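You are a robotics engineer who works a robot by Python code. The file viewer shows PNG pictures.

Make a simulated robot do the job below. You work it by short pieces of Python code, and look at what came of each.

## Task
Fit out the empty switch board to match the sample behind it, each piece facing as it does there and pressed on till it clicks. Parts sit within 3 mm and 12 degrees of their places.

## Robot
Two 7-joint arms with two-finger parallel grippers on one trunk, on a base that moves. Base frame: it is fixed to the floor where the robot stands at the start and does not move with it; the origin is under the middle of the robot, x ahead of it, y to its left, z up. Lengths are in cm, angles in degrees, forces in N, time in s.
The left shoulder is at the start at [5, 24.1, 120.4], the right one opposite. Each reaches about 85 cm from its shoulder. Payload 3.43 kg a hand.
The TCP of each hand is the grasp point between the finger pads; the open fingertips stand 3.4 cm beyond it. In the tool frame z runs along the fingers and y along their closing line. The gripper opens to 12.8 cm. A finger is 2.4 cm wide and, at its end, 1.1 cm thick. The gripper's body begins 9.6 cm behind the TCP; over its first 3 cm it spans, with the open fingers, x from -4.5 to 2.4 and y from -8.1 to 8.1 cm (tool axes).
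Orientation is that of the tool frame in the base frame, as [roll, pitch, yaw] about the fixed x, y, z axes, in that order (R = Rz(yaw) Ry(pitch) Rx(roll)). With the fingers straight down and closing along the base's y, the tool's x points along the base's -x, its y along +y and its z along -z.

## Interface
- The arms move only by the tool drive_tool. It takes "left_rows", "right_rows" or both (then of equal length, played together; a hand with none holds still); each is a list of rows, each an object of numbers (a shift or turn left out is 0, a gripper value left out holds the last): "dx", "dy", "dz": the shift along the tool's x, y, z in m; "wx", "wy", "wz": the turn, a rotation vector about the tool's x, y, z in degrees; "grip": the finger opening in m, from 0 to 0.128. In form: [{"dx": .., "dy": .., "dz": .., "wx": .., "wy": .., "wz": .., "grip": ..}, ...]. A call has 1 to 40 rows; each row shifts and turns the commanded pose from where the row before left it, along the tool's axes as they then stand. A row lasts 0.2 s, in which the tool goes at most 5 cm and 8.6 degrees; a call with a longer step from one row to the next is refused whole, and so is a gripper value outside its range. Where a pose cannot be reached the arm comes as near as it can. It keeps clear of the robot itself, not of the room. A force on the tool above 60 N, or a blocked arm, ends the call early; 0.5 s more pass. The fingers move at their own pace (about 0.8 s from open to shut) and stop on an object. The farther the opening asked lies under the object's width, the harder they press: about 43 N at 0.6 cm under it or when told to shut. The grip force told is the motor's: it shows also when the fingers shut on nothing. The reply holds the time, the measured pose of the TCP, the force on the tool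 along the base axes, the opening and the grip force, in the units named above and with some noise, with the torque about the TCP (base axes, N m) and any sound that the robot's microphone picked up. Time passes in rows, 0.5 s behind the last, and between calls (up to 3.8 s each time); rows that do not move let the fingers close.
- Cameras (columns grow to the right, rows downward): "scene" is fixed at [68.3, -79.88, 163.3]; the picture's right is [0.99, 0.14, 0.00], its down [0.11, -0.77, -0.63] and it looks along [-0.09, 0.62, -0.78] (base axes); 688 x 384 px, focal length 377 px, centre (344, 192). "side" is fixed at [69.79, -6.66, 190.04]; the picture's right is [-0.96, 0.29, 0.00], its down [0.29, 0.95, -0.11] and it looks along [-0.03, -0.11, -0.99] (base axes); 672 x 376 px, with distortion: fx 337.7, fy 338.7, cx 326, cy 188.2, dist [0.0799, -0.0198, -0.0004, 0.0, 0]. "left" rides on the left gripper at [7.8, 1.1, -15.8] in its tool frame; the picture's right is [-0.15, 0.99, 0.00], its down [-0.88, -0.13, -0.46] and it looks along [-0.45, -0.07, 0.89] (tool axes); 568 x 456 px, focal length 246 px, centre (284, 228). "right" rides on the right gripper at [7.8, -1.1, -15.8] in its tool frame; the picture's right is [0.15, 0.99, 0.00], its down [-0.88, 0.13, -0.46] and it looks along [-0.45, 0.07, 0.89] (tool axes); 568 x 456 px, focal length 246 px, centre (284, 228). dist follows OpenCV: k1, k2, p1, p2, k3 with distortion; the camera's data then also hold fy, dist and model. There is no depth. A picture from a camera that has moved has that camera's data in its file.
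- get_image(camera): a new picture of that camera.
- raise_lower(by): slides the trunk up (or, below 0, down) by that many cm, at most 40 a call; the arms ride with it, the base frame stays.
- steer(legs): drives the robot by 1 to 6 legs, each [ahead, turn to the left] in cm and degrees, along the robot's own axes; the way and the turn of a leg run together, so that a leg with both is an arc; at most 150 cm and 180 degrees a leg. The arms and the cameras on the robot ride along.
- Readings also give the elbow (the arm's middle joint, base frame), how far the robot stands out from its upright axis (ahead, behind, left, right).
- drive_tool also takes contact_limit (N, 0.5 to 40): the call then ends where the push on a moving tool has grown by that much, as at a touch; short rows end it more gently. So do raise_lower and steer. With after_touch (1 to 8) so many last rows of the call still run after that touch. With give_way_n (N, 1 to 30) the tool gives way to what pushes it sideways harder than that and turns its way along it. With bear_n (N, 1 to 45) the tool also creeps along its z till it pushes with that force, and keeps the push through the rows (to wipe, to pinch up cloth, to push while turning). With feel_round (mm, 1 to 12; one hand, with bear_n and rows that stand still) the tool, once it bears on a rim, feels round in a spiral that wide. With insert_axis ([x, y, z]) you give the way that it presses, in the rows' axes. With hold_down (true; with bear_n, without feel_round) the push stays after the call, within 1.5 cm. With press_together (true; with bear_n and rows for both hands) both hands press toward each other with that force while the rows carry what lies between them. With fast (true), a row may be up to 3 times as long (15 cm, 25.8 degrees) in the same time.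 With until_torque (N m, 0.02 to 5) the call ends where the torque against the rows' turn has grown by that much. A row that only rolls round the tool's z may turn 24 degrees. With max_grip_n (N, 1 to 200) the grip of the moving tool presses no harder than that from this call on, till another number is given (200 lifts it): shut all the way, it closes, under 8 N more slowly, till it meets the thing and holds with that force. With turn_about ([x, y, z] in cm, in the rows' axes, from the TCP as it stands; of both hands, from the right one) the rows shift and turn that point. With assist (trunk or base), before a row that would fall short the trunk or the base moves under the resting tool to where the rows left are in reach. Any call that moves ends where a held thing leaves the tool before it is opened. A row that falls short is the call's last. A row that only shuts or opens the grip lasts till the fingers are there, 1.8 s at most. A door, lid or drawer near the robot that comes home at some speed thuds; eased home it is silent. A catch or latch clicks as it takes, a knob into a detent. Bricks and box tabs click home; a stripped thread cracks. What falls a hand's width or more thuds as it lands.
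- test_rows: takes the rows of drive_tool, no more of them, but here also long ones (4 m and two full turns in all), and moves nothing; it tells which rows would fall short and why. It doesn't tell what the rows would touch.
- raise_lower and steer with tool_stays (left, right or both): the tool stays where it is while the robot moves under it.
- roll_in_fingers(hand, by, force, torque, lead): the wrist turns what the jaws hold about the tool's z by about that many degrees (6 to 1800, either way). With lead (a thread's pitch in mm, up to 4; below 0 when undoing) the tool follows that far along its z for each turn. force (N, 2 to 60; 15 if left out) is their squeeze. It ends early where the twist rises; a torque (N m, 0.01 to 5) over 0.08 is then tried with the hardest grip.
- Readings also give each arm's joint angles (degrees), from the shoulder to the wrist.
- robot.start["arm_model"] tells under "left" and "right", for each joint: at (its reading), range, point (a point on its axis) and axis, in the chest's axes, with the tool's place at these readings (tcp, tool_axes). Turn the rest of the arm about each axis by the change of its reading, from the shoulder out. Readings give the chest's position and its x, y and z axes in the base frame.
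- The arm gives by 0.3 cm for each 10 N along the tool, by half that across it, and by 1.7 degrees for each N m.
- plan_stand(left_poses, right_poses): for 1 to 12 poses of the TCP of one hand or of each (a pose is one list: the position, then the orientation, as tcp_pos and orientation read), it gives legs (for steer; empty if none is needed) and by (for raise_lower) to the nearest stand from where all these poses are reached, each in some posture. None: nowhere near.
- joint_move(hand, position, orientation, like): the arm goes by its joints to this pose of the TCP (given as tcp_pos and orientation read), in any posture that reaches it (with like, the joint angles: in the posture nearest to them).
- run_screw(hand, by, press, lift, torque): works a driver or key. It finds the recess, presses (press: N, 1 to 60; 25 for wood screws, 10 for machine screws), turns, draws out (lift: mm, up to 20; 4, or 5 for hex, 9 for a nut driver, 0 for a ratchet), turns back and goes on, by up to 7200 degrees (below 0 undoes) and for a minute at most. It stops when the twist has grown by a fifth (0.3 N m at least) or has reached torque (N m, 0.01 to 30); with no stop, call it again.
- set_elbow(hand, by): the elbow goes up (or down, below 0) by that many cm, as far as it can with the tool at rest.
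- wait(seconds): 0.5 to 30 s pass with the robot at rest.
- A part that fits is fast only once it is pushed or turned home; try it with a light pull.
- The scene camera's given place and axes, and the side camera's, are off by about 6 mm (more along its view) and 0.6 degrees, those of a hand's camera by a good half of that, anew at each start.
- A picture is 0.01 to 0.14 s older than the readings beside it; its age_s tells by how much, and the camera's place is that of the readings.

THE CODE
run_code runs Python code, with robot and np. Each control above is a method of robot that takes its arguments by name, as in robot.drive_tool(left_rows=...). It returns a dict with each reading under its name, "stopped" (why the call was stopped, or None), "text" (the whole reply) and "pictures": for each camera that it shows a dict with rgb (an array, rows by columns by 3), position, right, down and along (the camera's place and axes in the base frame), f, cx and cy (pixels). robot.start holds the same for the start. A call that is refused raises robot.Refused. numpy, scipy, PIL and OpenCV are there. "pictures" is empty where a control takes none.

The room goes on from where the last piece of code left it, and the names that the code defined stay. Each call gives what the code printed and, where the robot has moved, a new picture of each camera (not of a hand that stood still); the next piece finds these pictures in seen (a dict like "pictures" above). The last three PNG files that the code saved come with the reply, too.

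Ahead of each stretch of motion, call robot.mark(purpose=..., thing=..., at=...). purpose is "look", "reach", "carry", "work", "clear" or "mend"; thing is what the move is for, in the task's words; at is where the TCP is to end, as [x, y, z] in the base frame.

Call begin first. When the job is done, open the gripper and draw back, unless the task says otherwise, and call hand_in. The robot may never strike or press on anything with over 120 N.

Request:
begin()

```text
The code runs in /workdir/runs/start0.
t: 0.0
left_tcp_pos: [47.77, 9.09, 113.03]
left_orientation: [180.0, 0.2, -179.9]
left_contact_force: [-0.2, -0.2, 0.0]
left_wrist_torque: [-0.01, 0.0, 0.0]
left_grip_width: 12.8
left_grip_force: 0.0
left_joint angles: [121.7, 21.4, -105.7, 83.6, -60.7, 90.5, -121.7]
left_elbow: [30.6, 33.55, 135.73]
right_tcp_pos: [30.12, -22.1, 106.86]
right_orientation: [180.0, 0.1, -180.0]
right_contact_force: [-0.1, 0.2, -0.6]
right_wrist_torque: [0.0, 0.01, 0.0]
right_grip_width: 12.79
right_grip_force: 0.0
right_joint angles: [-20.3, 134.6, 35.5, 135.0, -54.0, 66.9, -120.6]
right_elbow: [14.47, -45.46, 141.08]
trunk travel left (down, up): [-37.5, 2.6]
robot x, y, heading: [0.11, -0.01, -0.0]
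stands out: [52.4, 28.0, 40.5, 52.5]
chest position: [0.03, 0.06, 120.48]
chest axes: [[1.0, 0.0, 0.0], [0.0, 1.0, 0.0], [0.0, 0.0, 1.0]]
at 0 s; pictures: scene, right, left, side
```

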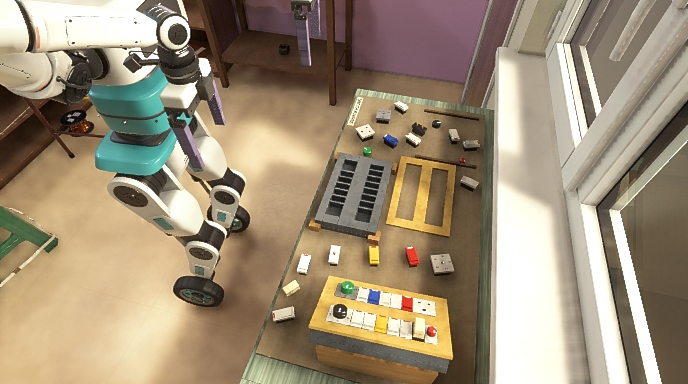

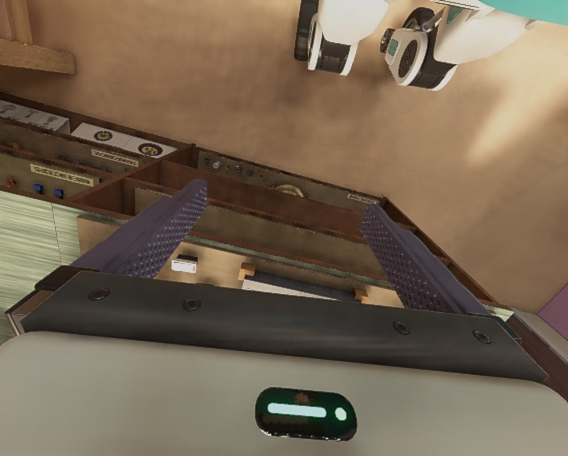

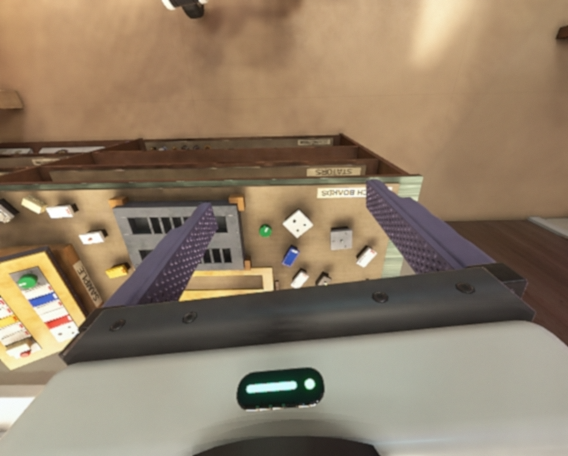

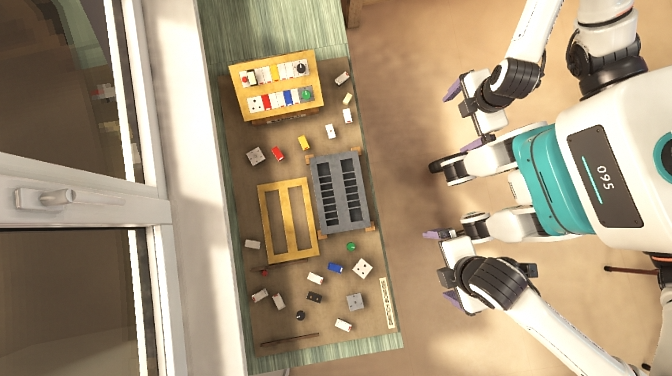

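```python
from PIL import Image
import cv2, json
print(robot.start.keys())
P=robot.start['pictures']
for k,v in P.items():
    print(k,{a:(b if a!='rgb' else b.shape) for a,b in v.items()})
def crop(img,x0,y0,x1,y1,s,name):
    im=Image.fromarray(img[y0:y1,x0:x1]).resize((int((x1-x0)*s),int((y1-y0)*s)),Image.BICUBIC); im.save(name)
crop(P['scene']['rgb'],250,80,510,384,4,'a.png')
crop(P['side']['rgb'],210,35,410,370,4,'b.png')
print(robot.start['arm_model'])
```

```text
dict_keys(['stopped', 'text', 't', 'left_tcp_pos', 'left_orientation', 'left_contact_force', 'left_wrist_torque', 'left_grip_width', 'left_grip_force', 'left_joint angles', 'left_elbow', 'right_tcp_pos', 'right_orientation', 'right_contact_force', 'right_wrist_torque', 'right_grip_width', 'right_grip_force', 'right_joint angles', 'right_elbow', 'trunk travel left (down, up)', 'robot x, y, heading', 'stands out', 'chest position', 'chest axes', 'pictures', 'arm_model'])
scene {'position': array([ 68.3 , -79.88, 163.3 ]), 'right': array([0.9907, 0.1362, 0.    ]), 'down': array([ 0.1061, -0.7715, -0.6274]), 'along': array([-0.0854,  0.6215, -0.7787]), 'f': 376.9, 'cx': 344.0, 'cy': 192.0, 'age_s': 0.033, 'rgb': (384, 688, 3)}
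right {'position': array([ 22.2 , -23.2 , 122.51]), 'right': array([-0.146 ,  0.9893,  0.0013]), 'down': array([0.8801, 0.1294, 0.457 ]), 'along': array([ 0.4519,  0.0679, -0.8895]), 'f': 246.1, 'cx': 284.0, 'cy': 228.0, 'age_s': 0.033, 'rgb': (456, 568, 3)}
left {'position': array([ 40.  ,  10.17, 129.1 ]), 'right': array([1.466e-01, 9.892e-01, 5.000e-04]), 'down': array([ 0.8795, -0.1305,  0.4577]), 'along': array([ 0.4528, -0.0666, -0.8891]), 'f': 246.1, 'cx': 284.0, 'cy': 228.0, 'age_s': 0.048, 'rgb': (456, 568, 3)}
side {'position': array([ 69.79,  -6.66, 190.04]), 'right': array([-0.9571,  0.2899,  0.    ]), 'down': array([ 0.288 ,  0.951 , -0.1128]), 'along': array([-0.0327, -0.1079, -0.9936]), 'f': 337.7, 'cx': 326.0, 'cy': 188.2, 'fy': 338.7, 'dist': array([ 0.0799, -0.0198, -0.0004,  0.    ,  0.    ]), 'model': 'radial', 'age_s': 0.051, 'rgb': (376, 672, 3)}
{'left': {'at': [121.75, 21.39, -105.67, 83.6, -60.65, 90.53, -121.73], 'range': [[-66.0, 170.0], [-23.0, 147.0], [-147.0, 147.0], [2.0, 144.0], [-164.0, 164.0], [-115.0, 115.0], [-172.0, 172.0]], 'point': [[5.0, 17.67, 0.0], [5.0, 24.11, 0.0], [12.36, 27.51, 4.56], [30.43, 33.63, 15.1], [36.95, 26.39, 16.18], [47.69, 9.05, 16.39], [47.7, 9.05, 10.89]], 'axis': [[0.0, -1.0, 0.0], [-0.5262, 0.0, 0.8504], [-0.7918, -0.3647, -0.49], [0.4229, 0.2515, -0.8706], [-0.5263, 0.8502, -0.0101], [0.8503, 0.5263, 0.0021], [-0.0022, -0.0004, 1.0]], 'slides': [False, False, False, False, False, False, False], 'tcp': [47.74, 9.06, -7.21], 'tool_axes': [[-1.0, -0.0006, -0.0022], [-0.0006, 1.0, 0.0004], [0.0022, 0.0004, -1.0]]}, 'right': {'at': [-20.25, 134.65, 35.54, 135.03, -53.98, 66.88, -120.59], 'range': [[-66.0, 170.0], [-23.0, 147.0], [-147.0, 147.0], [2.0, 144.0], [-164.0, 164.0], [-115.0, 115.0], [-172.0, 172.0]], 'point':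 [[5.0, -17.68, 0.0], [5.0, -24.12, 0.0], [7.26, -30.73, 6.13], [14.35, -45.35, 20.65], [20.48, -38.18, 17.98], [30.04, -22.02, 9.99], [30.04, -22.01, 4.49]], 'axis': [[0.0, -1.0, 0.0], [-0.9382, 0.0, 0.3462], [0.2433, -0.7115, 0.6593], [-0.345, 0.5718, 0.7443], [0.4686, 0.7921, -0.3913], [-0.8607, 0.5092, 0.0001], [0.0007, 0.0013, -1.0]], 'slides': [False, False, False, False, False, False, False], 'tcp': [30.05, -21.99, -13.61], 'tool_axes': [[-1.0, 0.0003, -0.0007], [0.0003, 1.0, 0.0013], [0.0007, 0.0013, -1.0]]}}
at 0 s; pictures: a.png, b.png
```

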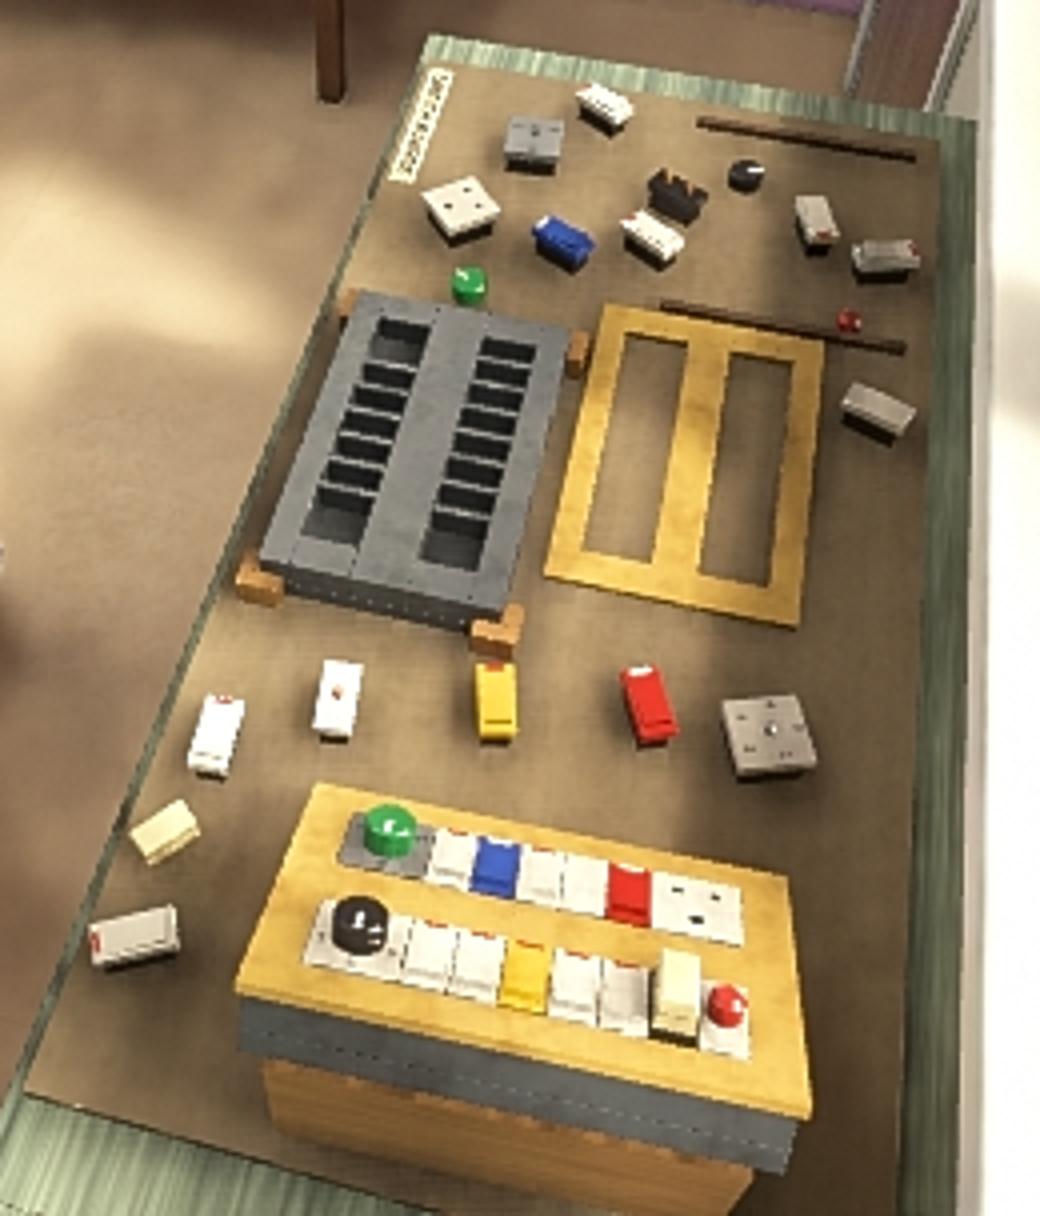

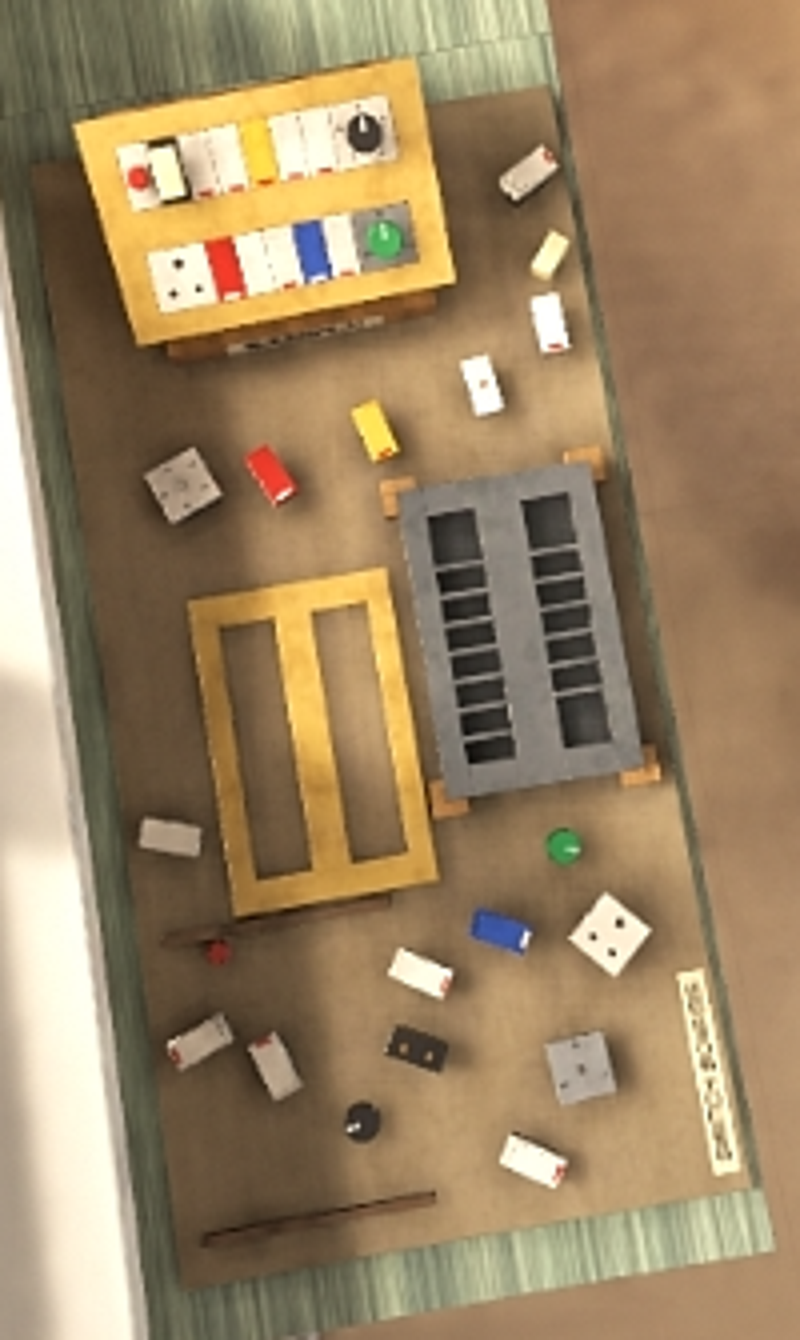

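```python
def avg(cam,n=12):
    ims=[];
    for i in range(n):
        r=robot.get_image(camera=cam)
        p=r['pictures'][cam] if 'pictures' in r else r
        ims.append(p['rgb'].astype(np.float32))
    q=dict(p); q['rgb']=np.mean(ims,0); q['sd']=np.std(ims,0).mean()
    return q
r=robot.get_image(camera='scene'); print(r.keys(), r.get('text'))
S0={c:avg(c) for c in ['scene','side','left','right']}
for c in S0: print(c,S0[c]['sd'])
def crop(img,x0,y0,x1,y1,s,name=None,gamma=1,grid=0):
    a=np.clip(img[y0:y1,x0:x1].astype(np.float32),0,255)
    a=cv2.resize(a,None,fx=s,fy=s,interpolation=cv2.INTER_LANCZOS4)
    a=(255*(np.clip(a,0,255)/255)**gamma).astype(np.uint8).copy()
    if grid:
        for x in range((x0//grid+1)*grid,x1,grid):
            X=int((x-x0+0.5)*s); cv2.line(a,(X,0),(X,8),(0,255,255),1); cv2.putText(a,str(x),(X-12,20),0,0.4,(0,255,255),1)
        for y in range((y0//grid+1)*grid,y1,grid):
            Y=int((y-y0+0.5)*s); cv2.line(a,(0,Y),(8,Y),(0,255,255),1); cv2.putText(a,str(y),(10,Y+4),0,0.4,(0,255,255),1)
    if name: Image.fromarray(a).save(name)
    return a
crop(S0['scene']['rgb'],300,265,460,384,8,'a.png',grid=10)
crop(S0['side']['rgb'],220,40,335,135,10,'b.png',grid=10)
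crop(S0['left']['rgb'],0,170,430,380,3,'c.png',grid=20)
```

```text
dict_keys(['stopped', 'text', 'taken', 'pictures']) taken
scene 0.70648533
side 0.71566945
left 6.3850465
right 4.6073494
at 0 s; pictures: a.png, b.png, c.png
```

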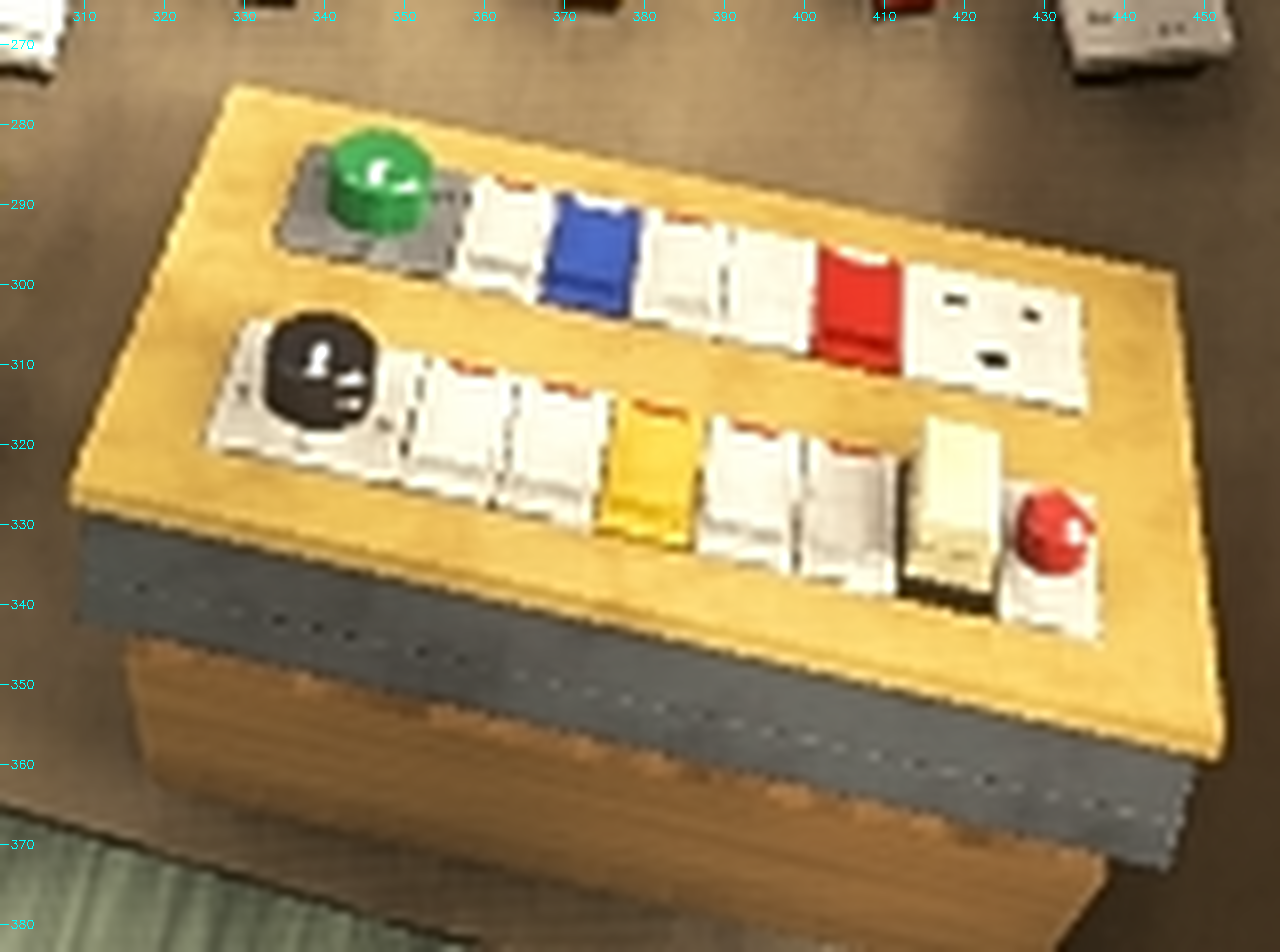

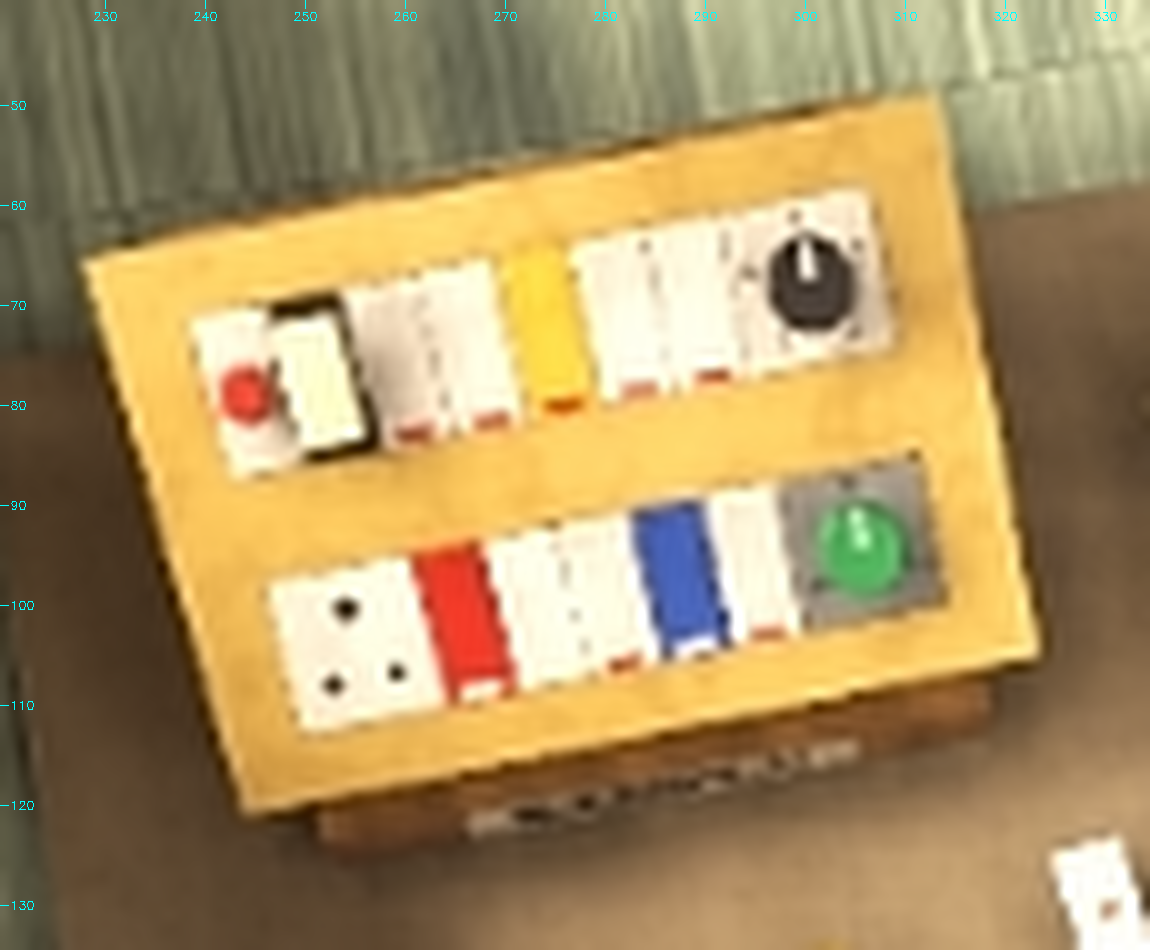

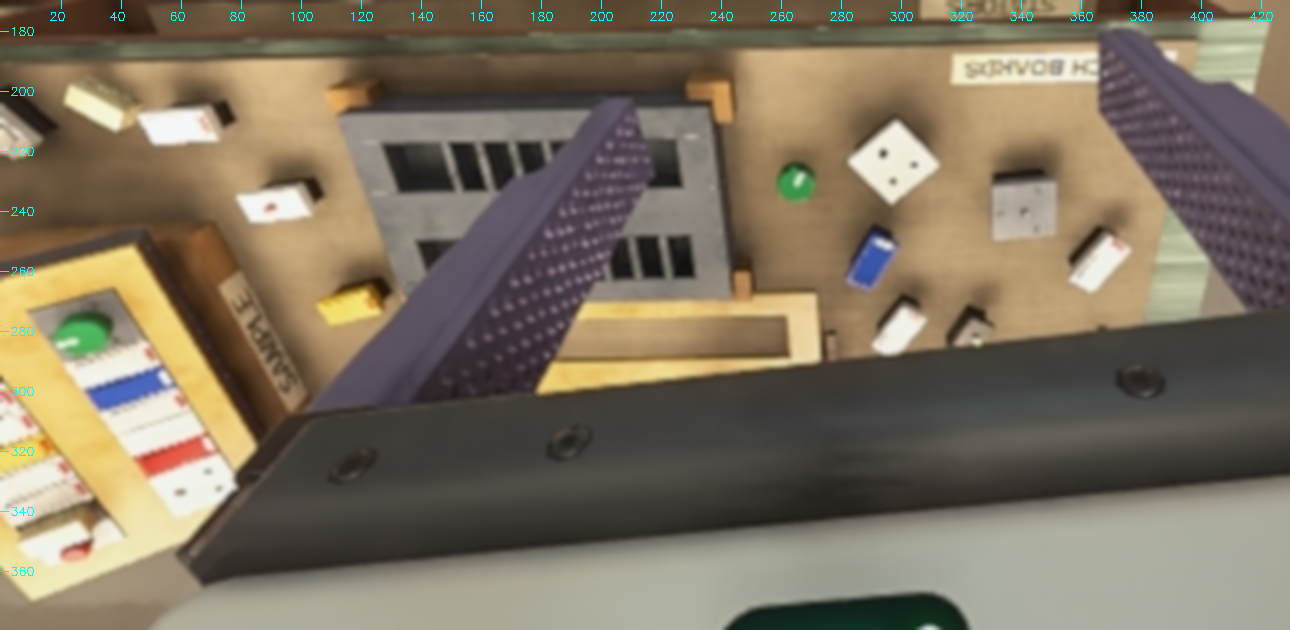

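```python
crop(S0['scene']['rgb'],300,140,490,250,7,'a.png',grid=10)
crop(S0['side']['rgb'],240,140,385,285,8,'b.png',grid=10)
crop(S0['scene']['rgb'],340,90,495,195,8,'c.png',grid=10)
```

```text
at 0 s; pictures: a.png, b.png, c.png
```

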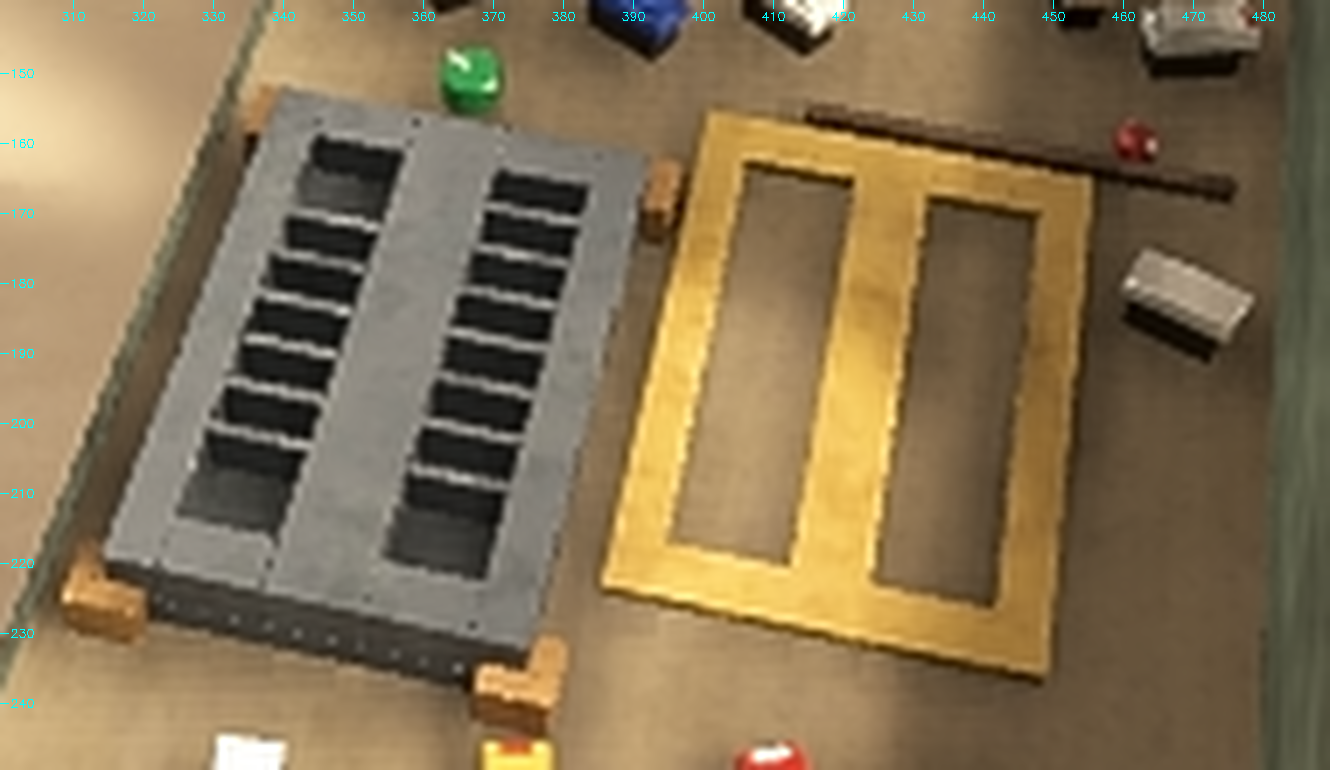

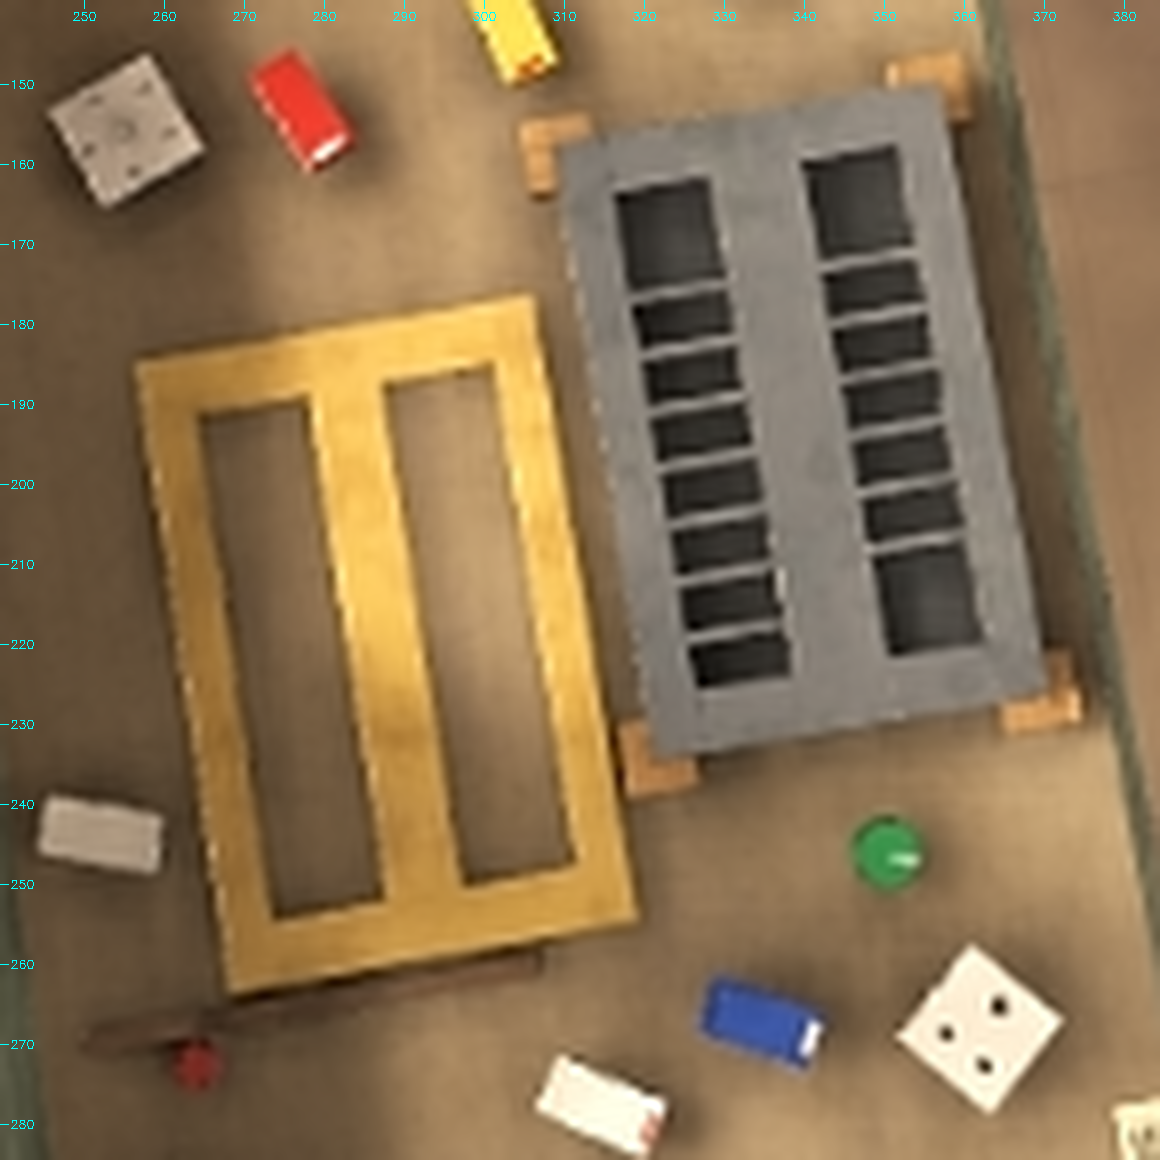

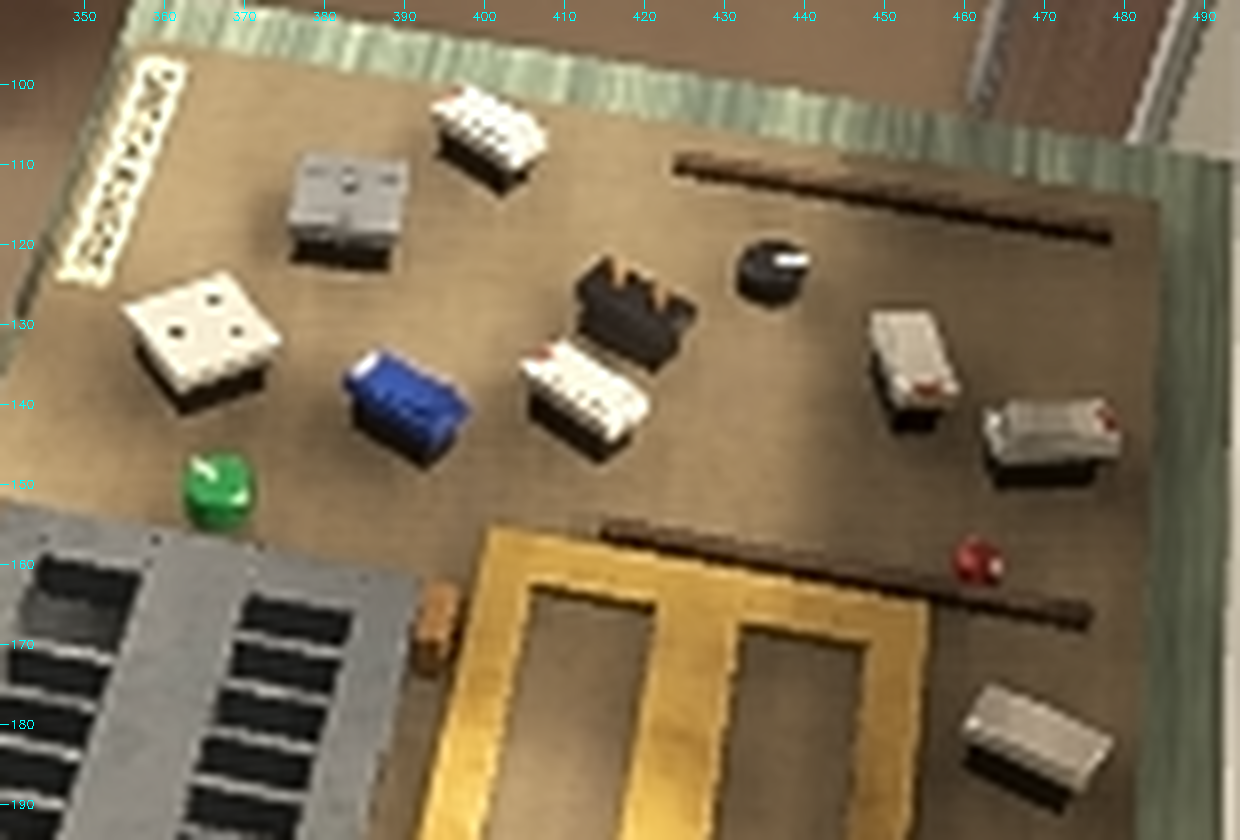

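```python
from scipy.spatial.transform import Rotation as Rot
from scipy.optimize import least_squares
np.set_printoptions(precision=2,suppress=True,linewidth=160)
def camR(c): return np.array([c['right'],c['down'],c['along']],float)
def proj(c,X):
    X=np.asarray(X,float); p=(X-c['position'])@camR(c).T
    x=p[...,0]/p[...,2]; y=p[...,1]/p[...,2]
    if 'dist' in c:
        k1,k2,p1,p2,k3=c['dist']; r2=x*x+y*y; k=1+k1*r2+k2*r2*r2+k3*r2**3
        x,y=x*k+2*p1*x*y+p2*(r2+2*x*x), y*k+p1*(r2+2*y*y)+2*p2*x*y
    return np.stack([c['cx']+c['f']*x, c['cy']+c.get('fy',c['f'])*y],-1)+PO
PO=-0.5  # my pixel coords: pixel centres at integers
def ray(c,uv):
    uv=np.asarray(uv,float)-PO
    x=(uv[...,0]-c['cx'])/c['f']; y=(uv[...,1]-c['cy'])/c.get('fy',c['f'])
    if 'dist' in c:
        k1,k2,p1,p2,k3=c['dist']; x0,y0=x,y
        for i in range(12):
            r2=x*x+y*y; k=1+k1*r2+k2*r2*r2+k3*r2**3
            x,y=(x0-2*p1*x*y-p2*(r2+2*x*x))/k,(y0-p1*(r2+2*y*y)-2*p2*x*y)/k
    d=np.stack([x,y,np.ones_like(x)],-1)@camR(c)
    return d/np.linalg.norm(d,axis=-1,keepdims=True)
def onz(c,uv,z):
    d=ray(c,uv); t=(z-c['position'][2])/d[...,2]; return c['position']+d*t[...,None]
def tri(obs):
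    A=np.zeros((3,3));b=np.zeros(3)
    for c,uv in obs:
        d=ray(c,uv); M=np.eye(3)-np.outer(d,d); A+=M; b+=M@c['position']
    X=np.linalg.solve(A,b)
    return X,[proj(c,X)-np.array(uv) for c,uv in obs]
def px(x0,y0,s): return lambda X,Y:(x0+X/s-0.5,y0+Y/s-0.5)
A=px(300,140,7);B=px(240,140,8);C=px(340,90,8);D=px(300,265,8);E=px(220,40,10);L=px(0,170,3)
pts={
'b_near_-y':dict(scene=A(104,558),side=B(940,83),left=L(342,116)),
'b_far_-y':dict(scene=A(530,652),side=B(557,145)),
'b_far_+y':dict(scene=A(647,155),side=B(650,756),left=L(733,298)),
'b_near_+y':dict(scene=A(279,88),side=B(1047,695),left=L(712,107)),
'c_near_-y':dict(scene=A(601,583),side=B(531,295)),
'c_far_-y':dict(scene=A(1048,678),side=B(135,362)),
'c_far_+y':dict(scene=A(1094,177),side=B(229,995)),
'c_near_+y':dict(scene=A(709,111),side=B(639,917),left=L(817,294)),
's1':dict(scene=D(231,86),side=E(1042,655),left=L(134,245)),
's2':dict(scene=D(1174,272),side=E(243,813)),
's3':dict(scene=D(1226,745),side=E(81,262)),
's4':dict(scene=D(68,493),side=E(937,92)),
'sock_e':dict(scene=C(177,331),side=B(999,1005),left=L(883,153)),
'sock_1':dict(scene=C(213,300),side=B(985,1065),left=L(914,165)),
'sock_2':dict(scene=C(236,331),side=B(946,1033),left=L(893,181)),
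'ssock_e':dict(scene=D(992,359),side=E(346,608)),
'pk_n-':dict(scene=A(175,513),side=B(897,146),left=L(382,143)),
'pk_n+':dict(scene=A(316,135),side=B(985,644),left=L(678,139)),
'pk_f+':dict(scene=A(590,185),side=B(695,690),left=L(694,277)),
'pk_f-':dict(scene=A(486,580),side=B(613,193)),
}
for k,o in pts.items():
    X,e=tri([(S0[c],uv) for c,uv in o.items() if c!='left'])
    s=''
    if 'left' in o: s=str(proj(S0['left'],X)-np.array(o['left']))
    print(k,X,np.array(e).ravel(),s)
```

```text
b_near_-y [ 53.37 -26.79  84.31] [-0.62 -0.11 -0.48  0.19] [-6.31 -0.62]
b_far_-y [ 68.85 -28.81  84.47] [-1.34 -0.18 -1.02  0.29] 
b_far_+y [71.88 -4.8  85.13] [-0.01 -0.   -0.02  0.03] [-6.18  3.21]
b_near_+y [56.48 -2.59 84.64] [ 0.11  0.01  0.1  -0.01] [-5.94  0.8 ]
c_near_-y [ 71.41 -23.77  81.89] [-0.62 -0.07 -0.5   0.15] 
c_far_-y [ 87.53 -25.78  81.99] [-1.24 -0.11 -0.98  0.18] 
c_far_+y [90.43 -0.77 82.25] [-0.63 -0.02 -0.59  0.16] 
c_near_+y [74.33  1.08 82.08] [-0.61 -0.06 -0.57  0.18] [-5.26  1.86]
s1 [ 59.62 -42.94  87.05] [-1.04 -0.16 -0.71  0.25] [-6.14  0.76]
s2 [ 84.96 -45.09  87.58] [-1.61 -0.21 -1.11  0.14] 
s3 [ 83.92 -59.18  95.28] [-2.32 -0.4  -1.4   0.09] 
s4 [ 58.48 -57.16  94.93] [-1.18 -0.17 -0.7   0.27] 
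sock_e [61.85  8.07 84.05] [-0.12 -0.03 -0.12  0.07] [-4.91  1.43]
sock_1 [63.05 10.03 84.06] [-0.14 -0.03 -0.14  0.07] [-4.97  1.39]
sock_2 [64.1   8.5  83.95] [-0.14 -0.03 -0.14  0.07] [-4.75  1.27]
ssock_e [ 79.83 -49.26  90.35] [-1.5  -0.21 -1.    0.15] 
pk_n- [ 55.74 -24.79  84.77] [-0.31 -0.05 -0.24  0.1 ] [-6.01  0.85]
pk_n+ [58.29 -5.14 84.73] [-0.22 -0.04 -0.2   0.09] [-5.03  0.45]
pk_f+ [69.6  -6.7  85.05] [-0.37 -0.05 -0.34  0.12] [-4.06  2.69]
pk_f- [ 67.16 -26.25  84.86] [-0.8  -0.11 -0.63  0.19]
at 0 s; pictures: none, as the robot has not moved
```

```python
crop(S0['side']['rgb'],225,225,415,376,7,'a.png',grid=10)
crop(S0['scene']['rgb'],60,0,620,384,2.4,'b.png',grid=20)
crop(S0['side']['rgb'],100,0,672,376,2.4,'c.png',grid=20)
```

```text
at 0 s; pictures: a.png, b.png, c.png
```

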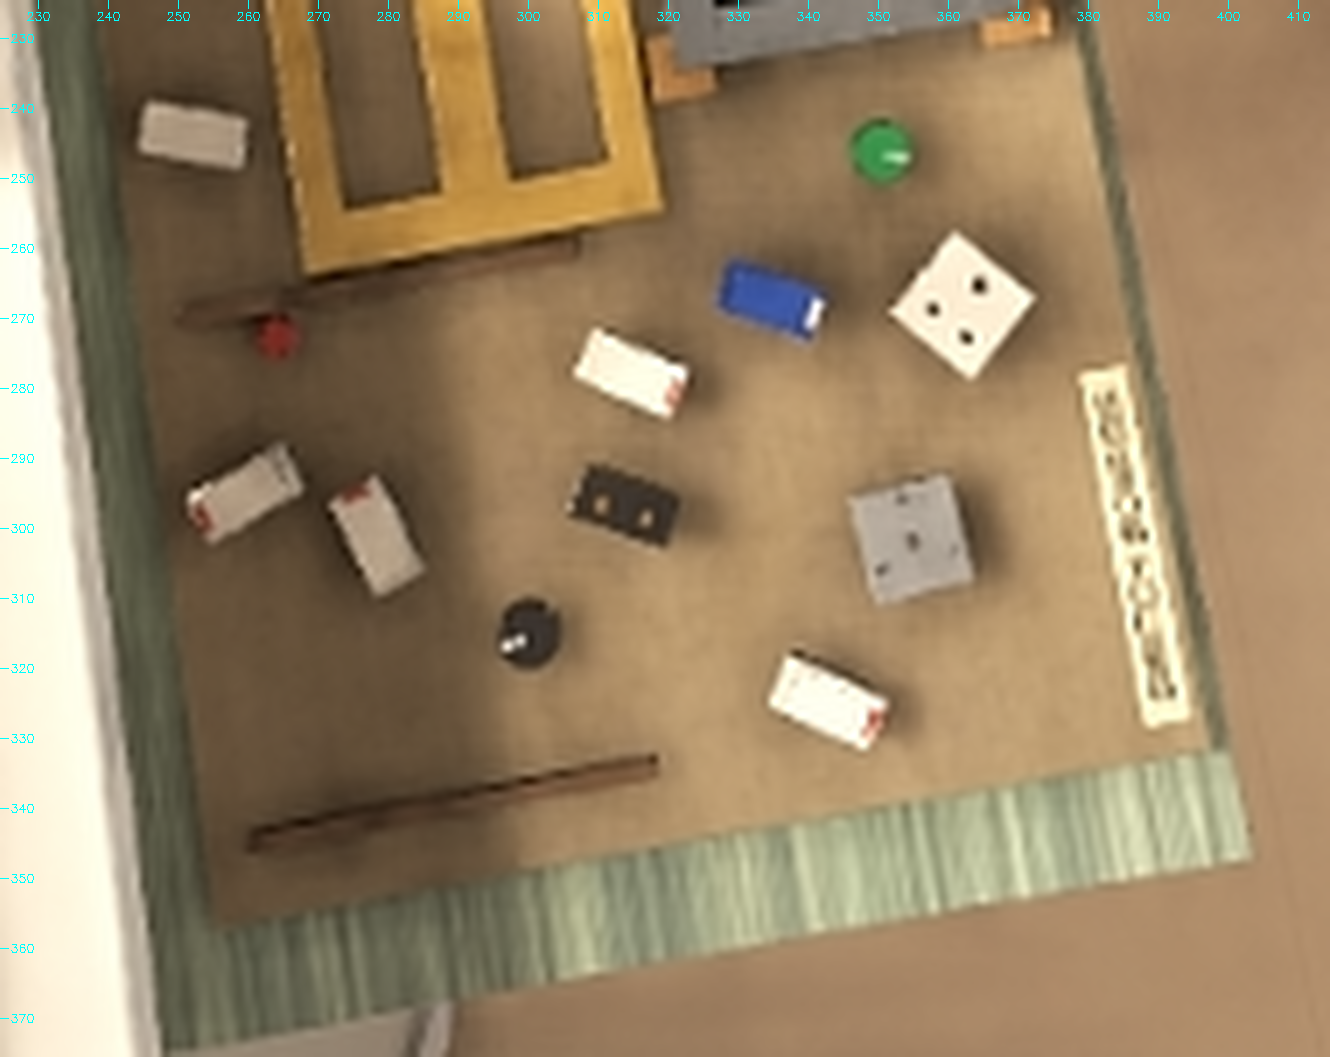

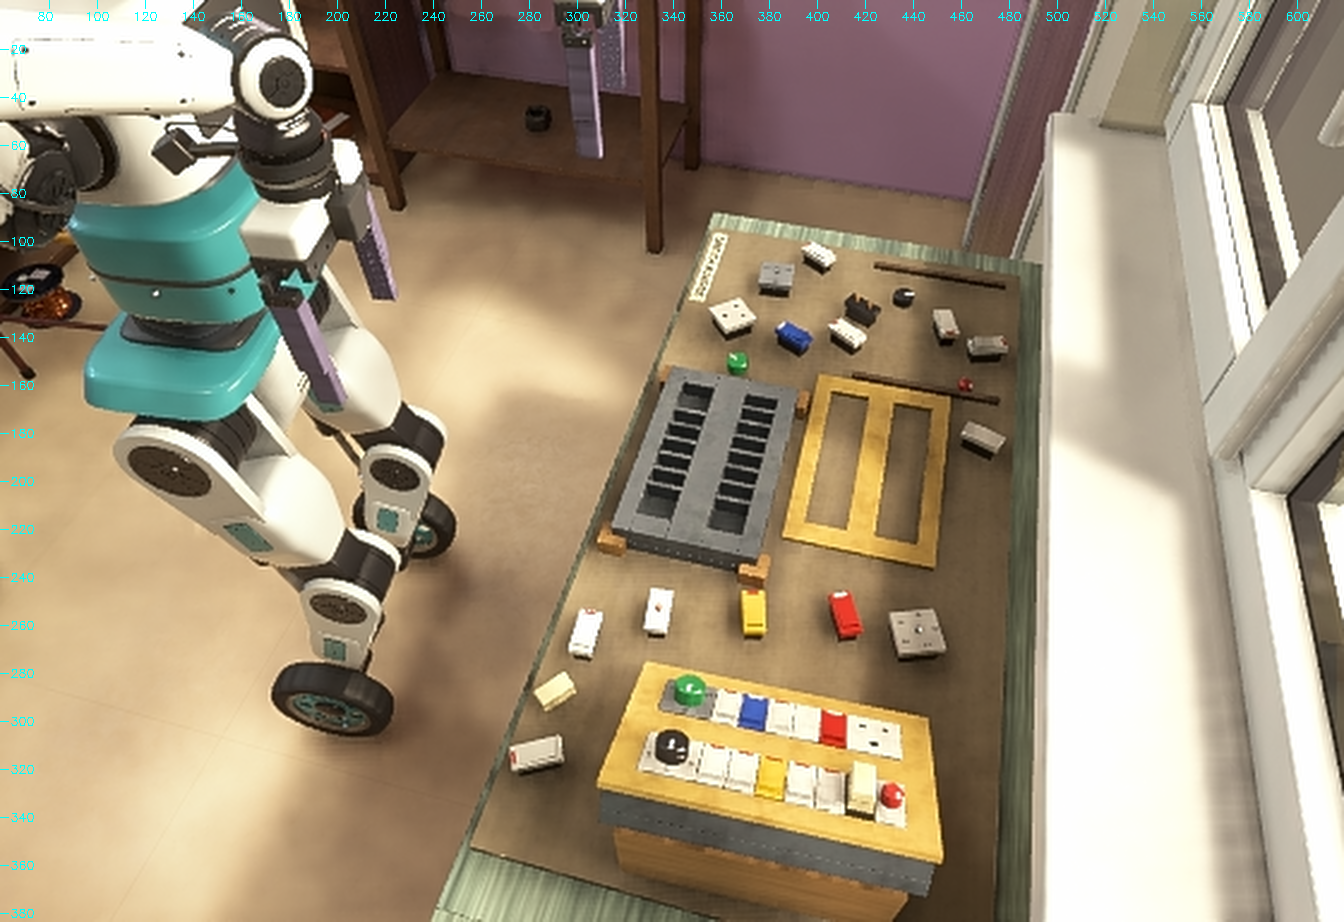

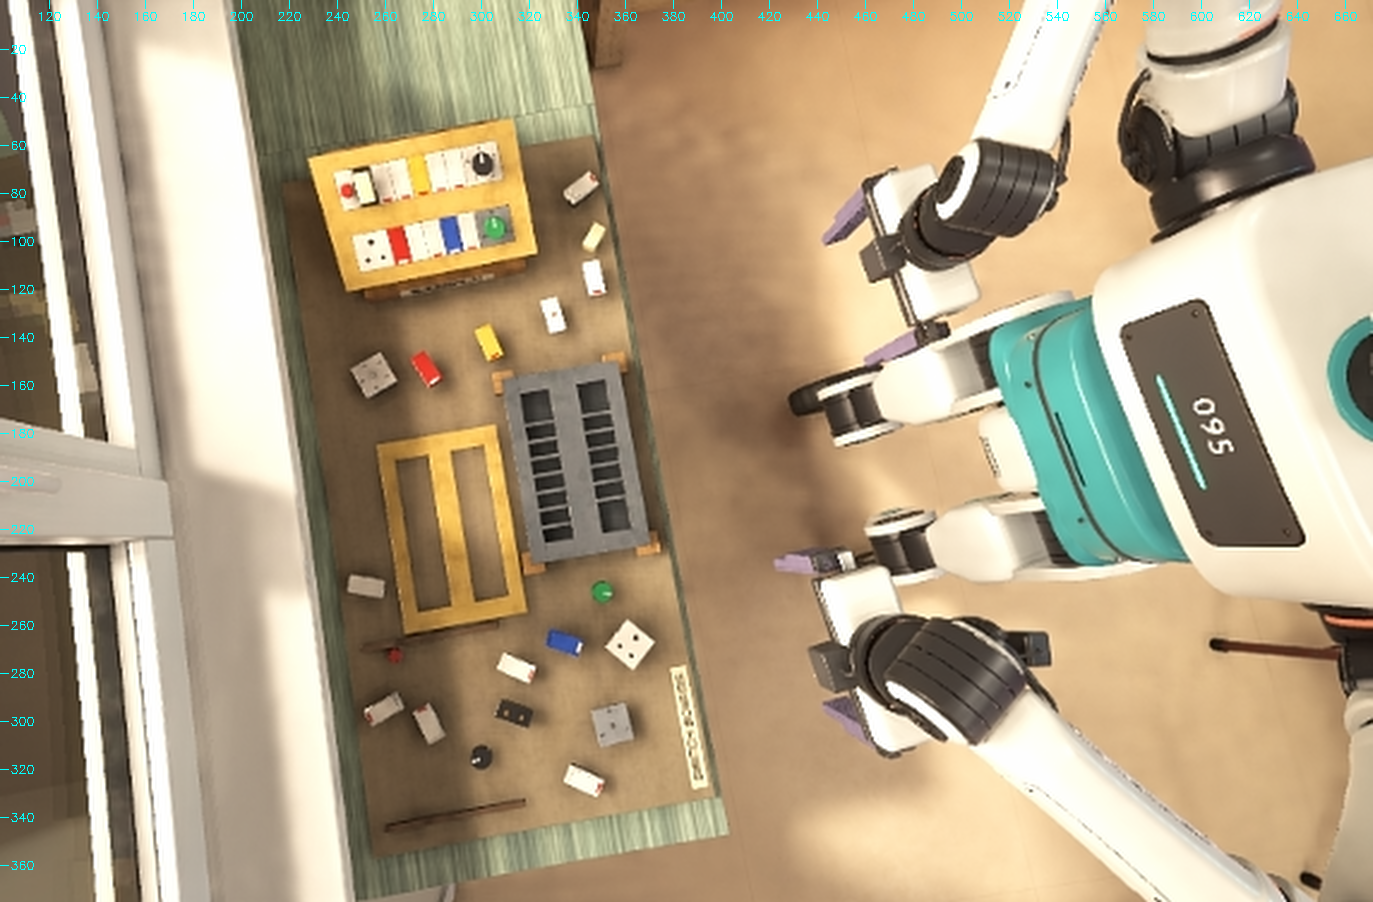

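```python
F=px(225,225,7);G=px(60,0,2.4);H=px(100,0,2.4);a4=px(250,80,4);b4=px(210,35,4)
pts2={
'mat_far+':dict(scene=C(1158,200),side=F(218,930)),
'mat_near+':dict(scene=C(115,42),side=F(1227,750)),
'tab_near+':dict(scene=G(711,214),side=F(1252,857),left=L(1273,20)),
'lab1':dict(scene=C(54,279),side=F(1124,366),left=L(952,56)),
'lab2':dict(scene=C(104,286),side=F(1078,374),left=L(952,85)),
'lab3':dict(scene=C(187,61),side=F(1145,727)),
'mat_near-':dict(scene=a4(20,1095),side=b4(551,86)),
'rodA0':dict(scene=C(674,157),side=F(657,763)),
'rodA1':dict(scene=C(1111,227),side=F(247,842)),
'rodB0':dict(scene=C(603,523),side=F(580,243)),
'rodB1':dict(scene=C(1091,608),side=F(180,316)),
'kneeR':dict(scene=G(398,572),side=H(828,428)),
'kneeL':dict(scene=G(445,432),side=H(868,548)),
'wheelR':dict(scene=G(393,700),side=H(789,403)),
'tipL':dict(scene=G(591,157),side=H(775,563)),
'green':dict(scene=C(219,478),side=F(882,151),left=L(796,182)),
'black':dict(scene=C(772,265),side=F(529,633)),
'lens':dict(scene=C(977,555),side=F(277,337)),
'blank':dict(scene=C(1037,733),side=F(193,135)),
'blue':dict(scene=C(408,392),side=F(772,300),left=L(871,260)),
'w5':dict(scene=C(587,386),side=F(631,373)),
'w6':dict(scene=C(1052,427),side=F(246,493)),
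'w7':dict(scene=C(913,353),side=F(376,536)),
'w8':dict(scene=C(491,124),side=F(828,701),left=L(1100,262)),
'holder':dict(scene=C(636,295),side=F(625,506)),
'dimG':dict(scene=C(349,187),side=F(912,540),left=L(1024,211)),
'dimW':dict(scene=a4(769,732),side=b4(182,485)),
'red':dict(scene=a4(649,698),side=b4(271,475)),
'yellow':dict(scene=a4(496,697),side=b4(375,431),left=L(347,306)),
'ind':dict(scene=a4(338,696),side=b4(482,385),left=L(273,204)),
'w2':dict(scene=a4(217,732),side=b4(550,322),left=L(178,126)),
'fuse':dict(scene=a4(162,826),side=b4(552,253),left=L(97,106)),
'w1':dict(scene=a4(134,932),side=b4(529,172)),
}
X0={}
for k,o in pts2.items():
    X,e=tri([(S0[c],uv) for c,uv in o.items() if c!='left']); X0[k]=X
    s=''
    if 'left' in o: s=str(proj(S0['left'],X)-np.array(o['left']))
    print(k,X,np.array(e).ravel(),s)
# sill edge : intersect planes
def plane(c,u1,u2):
    n=np.cross(ray(c,u1),ray(c,u2)); return n/np.linalg.norm(n)
n=plane(S0['side'],H(230,0),H(356,900))
for uv in [G(1049,115),G(1040,400),G(1033,900)]:
    d=ray(S0['scene'],uv); t=(S0['side']['position']-S0['scene']['position'])@n/(d@n); print('sill',S0['scene']['position']+t*d)
```

```text
mat_far+ [101.21  24.38  81.57] [-0.34  0.01 -0.38  0.14] 
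mat_near+ [57.04 30.44 80.52] [ 0.52  0.07  0.59 -0.14] 
tab_near+ [57.26 35.16 79.72] [ 0.71  0.09  0.83 -0.2 ] [-6.46 -1.2 ]
lab1 [56.41 13.68 81.17] [ 0.21  0.02  0.22 -0.03] [-4.39  0.01]
lab2 [58.5  13.41 81.29] [ 0.21  0.02  0.21 -0.03] [-4.72  0.35]
lab3 [60.35 28.23 81.51] [ 0.26  0.02  0.29 -0.05] 
mat_near- [ 46.32 -59.33  79.92] [-0.9  -0.1  -0.52  0.26] 
rodA0 [81.15 23.29 82.49] [-0.1  -0.01 -0.12  0.07] 
rodA1 [98.8  21.11 82.58] [-0.16  0.   -0.19  0.09] 
rodB0 [78.4   1.44 82.49] [-0.81 -0.07 -0.76  0.22] 
rodB1 [96.06 -0.76 82.75] [-0.65 -0.01 -0.62  0.15] 
kneeR [ 14.19 -11.71  42.78] [-0.44 -0.08 -0.35  0.18] 
kneeL [17.62  9.54 52.11] [ 0.74  0.17  0.73 -0.24] 
wheelR [  9.01 -20.44  13.18] [ 0.13  0.04  0.11 -0.02] 
tipL [ 48.11   1.57 109.84] [ 2.02  0.48  2.13 -0.75] 
green [64.16  1.49 82.85] [-0.21 -0.03 -0.2   0.09] [-5.05  3.02]
black [84.96 16.52 82.87] [-0.28 -0.02 -0.3   0.11] 
lens [92.17  1.37 82.77] [-0.44 -0.01 -0.42  0.12] 
blank [93.28 -8.15 83.91] [-0.88 -0.03 -0.78  0.17] 
blue [70.83  6.12 83.8 ] [-0.46 -0.06 -0.45  0.16] [-4.1   2.53]
w5 [77.6   7.28 83.9 ] [-0.39 -0.04 -0.39  0.13] 
w6 [94.91  7.14 84.12] [-0.57 -0.   -0.57  0.16] 
w7 [89.96 10.5  84.2 ] [-0.32 -0.01 -0.33  0.11] 
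w8 [73.35 22.65 83.87] [-0.25 -0.03 -0.27  0.11] [-4.94  2.3 ]
holder [79.38 12.47 84.14] [-0.31 -0.03 -0.32  0.12] 
dimG [67.87 17.37 84.23] [-0.04 -0.02 -0.05  0.05] [-4.45  2.03]
dimW [ 85.11 -34.52  83.8 ] [-1.18 -0.12 -0.88  0.15] 
red [ 78.09 -33.24  83.86] [-1.03 -0.12 -0.77  0.17] 
yellow [ 69.09 -34.31  83.68] [-0.82 -0.11 -0.61  0.17] [-4.79  2.15]
ind [ 59.72 -35.45  83.54] [-0.7  -0.1  -0.51  0.18] [-5.19  1.47]
w2 [ 52.98 -38.8   83.55] [-0.86 -0.14 -0.6   0.25] [-6.18  0.91]
fuse [ 50.91 -44.59  82.5 ] [-0.71 -0.1  -0.47  0.21] [-7.11  0.13]
w1 [ 50.96 -51.23  83.53] [-0.99 -0.14 -0.62  0.28] 
sill [  57.25 -118.72  184.83]
sill [  51.79 -119.9   203.83]
sill [ 62.49 -84.84 181.22]
at 0 s; pictures: none, as the robot has not moved
```

```python
crop(S0['scene']['rgb'],480,30,660,260,5,'a.png',grid=20,gamma=1.8)
crop(S0['side']['rgb'],100,130,260,376,5,'b.png',grid=20,gamma=1.8)
crop(S0['left']['rgb'],0,200,568,456,2.4,'c.png',grid=20,gamma=1)
```

```text
at 0 s; pictures: a.png, b.png, c.png
```

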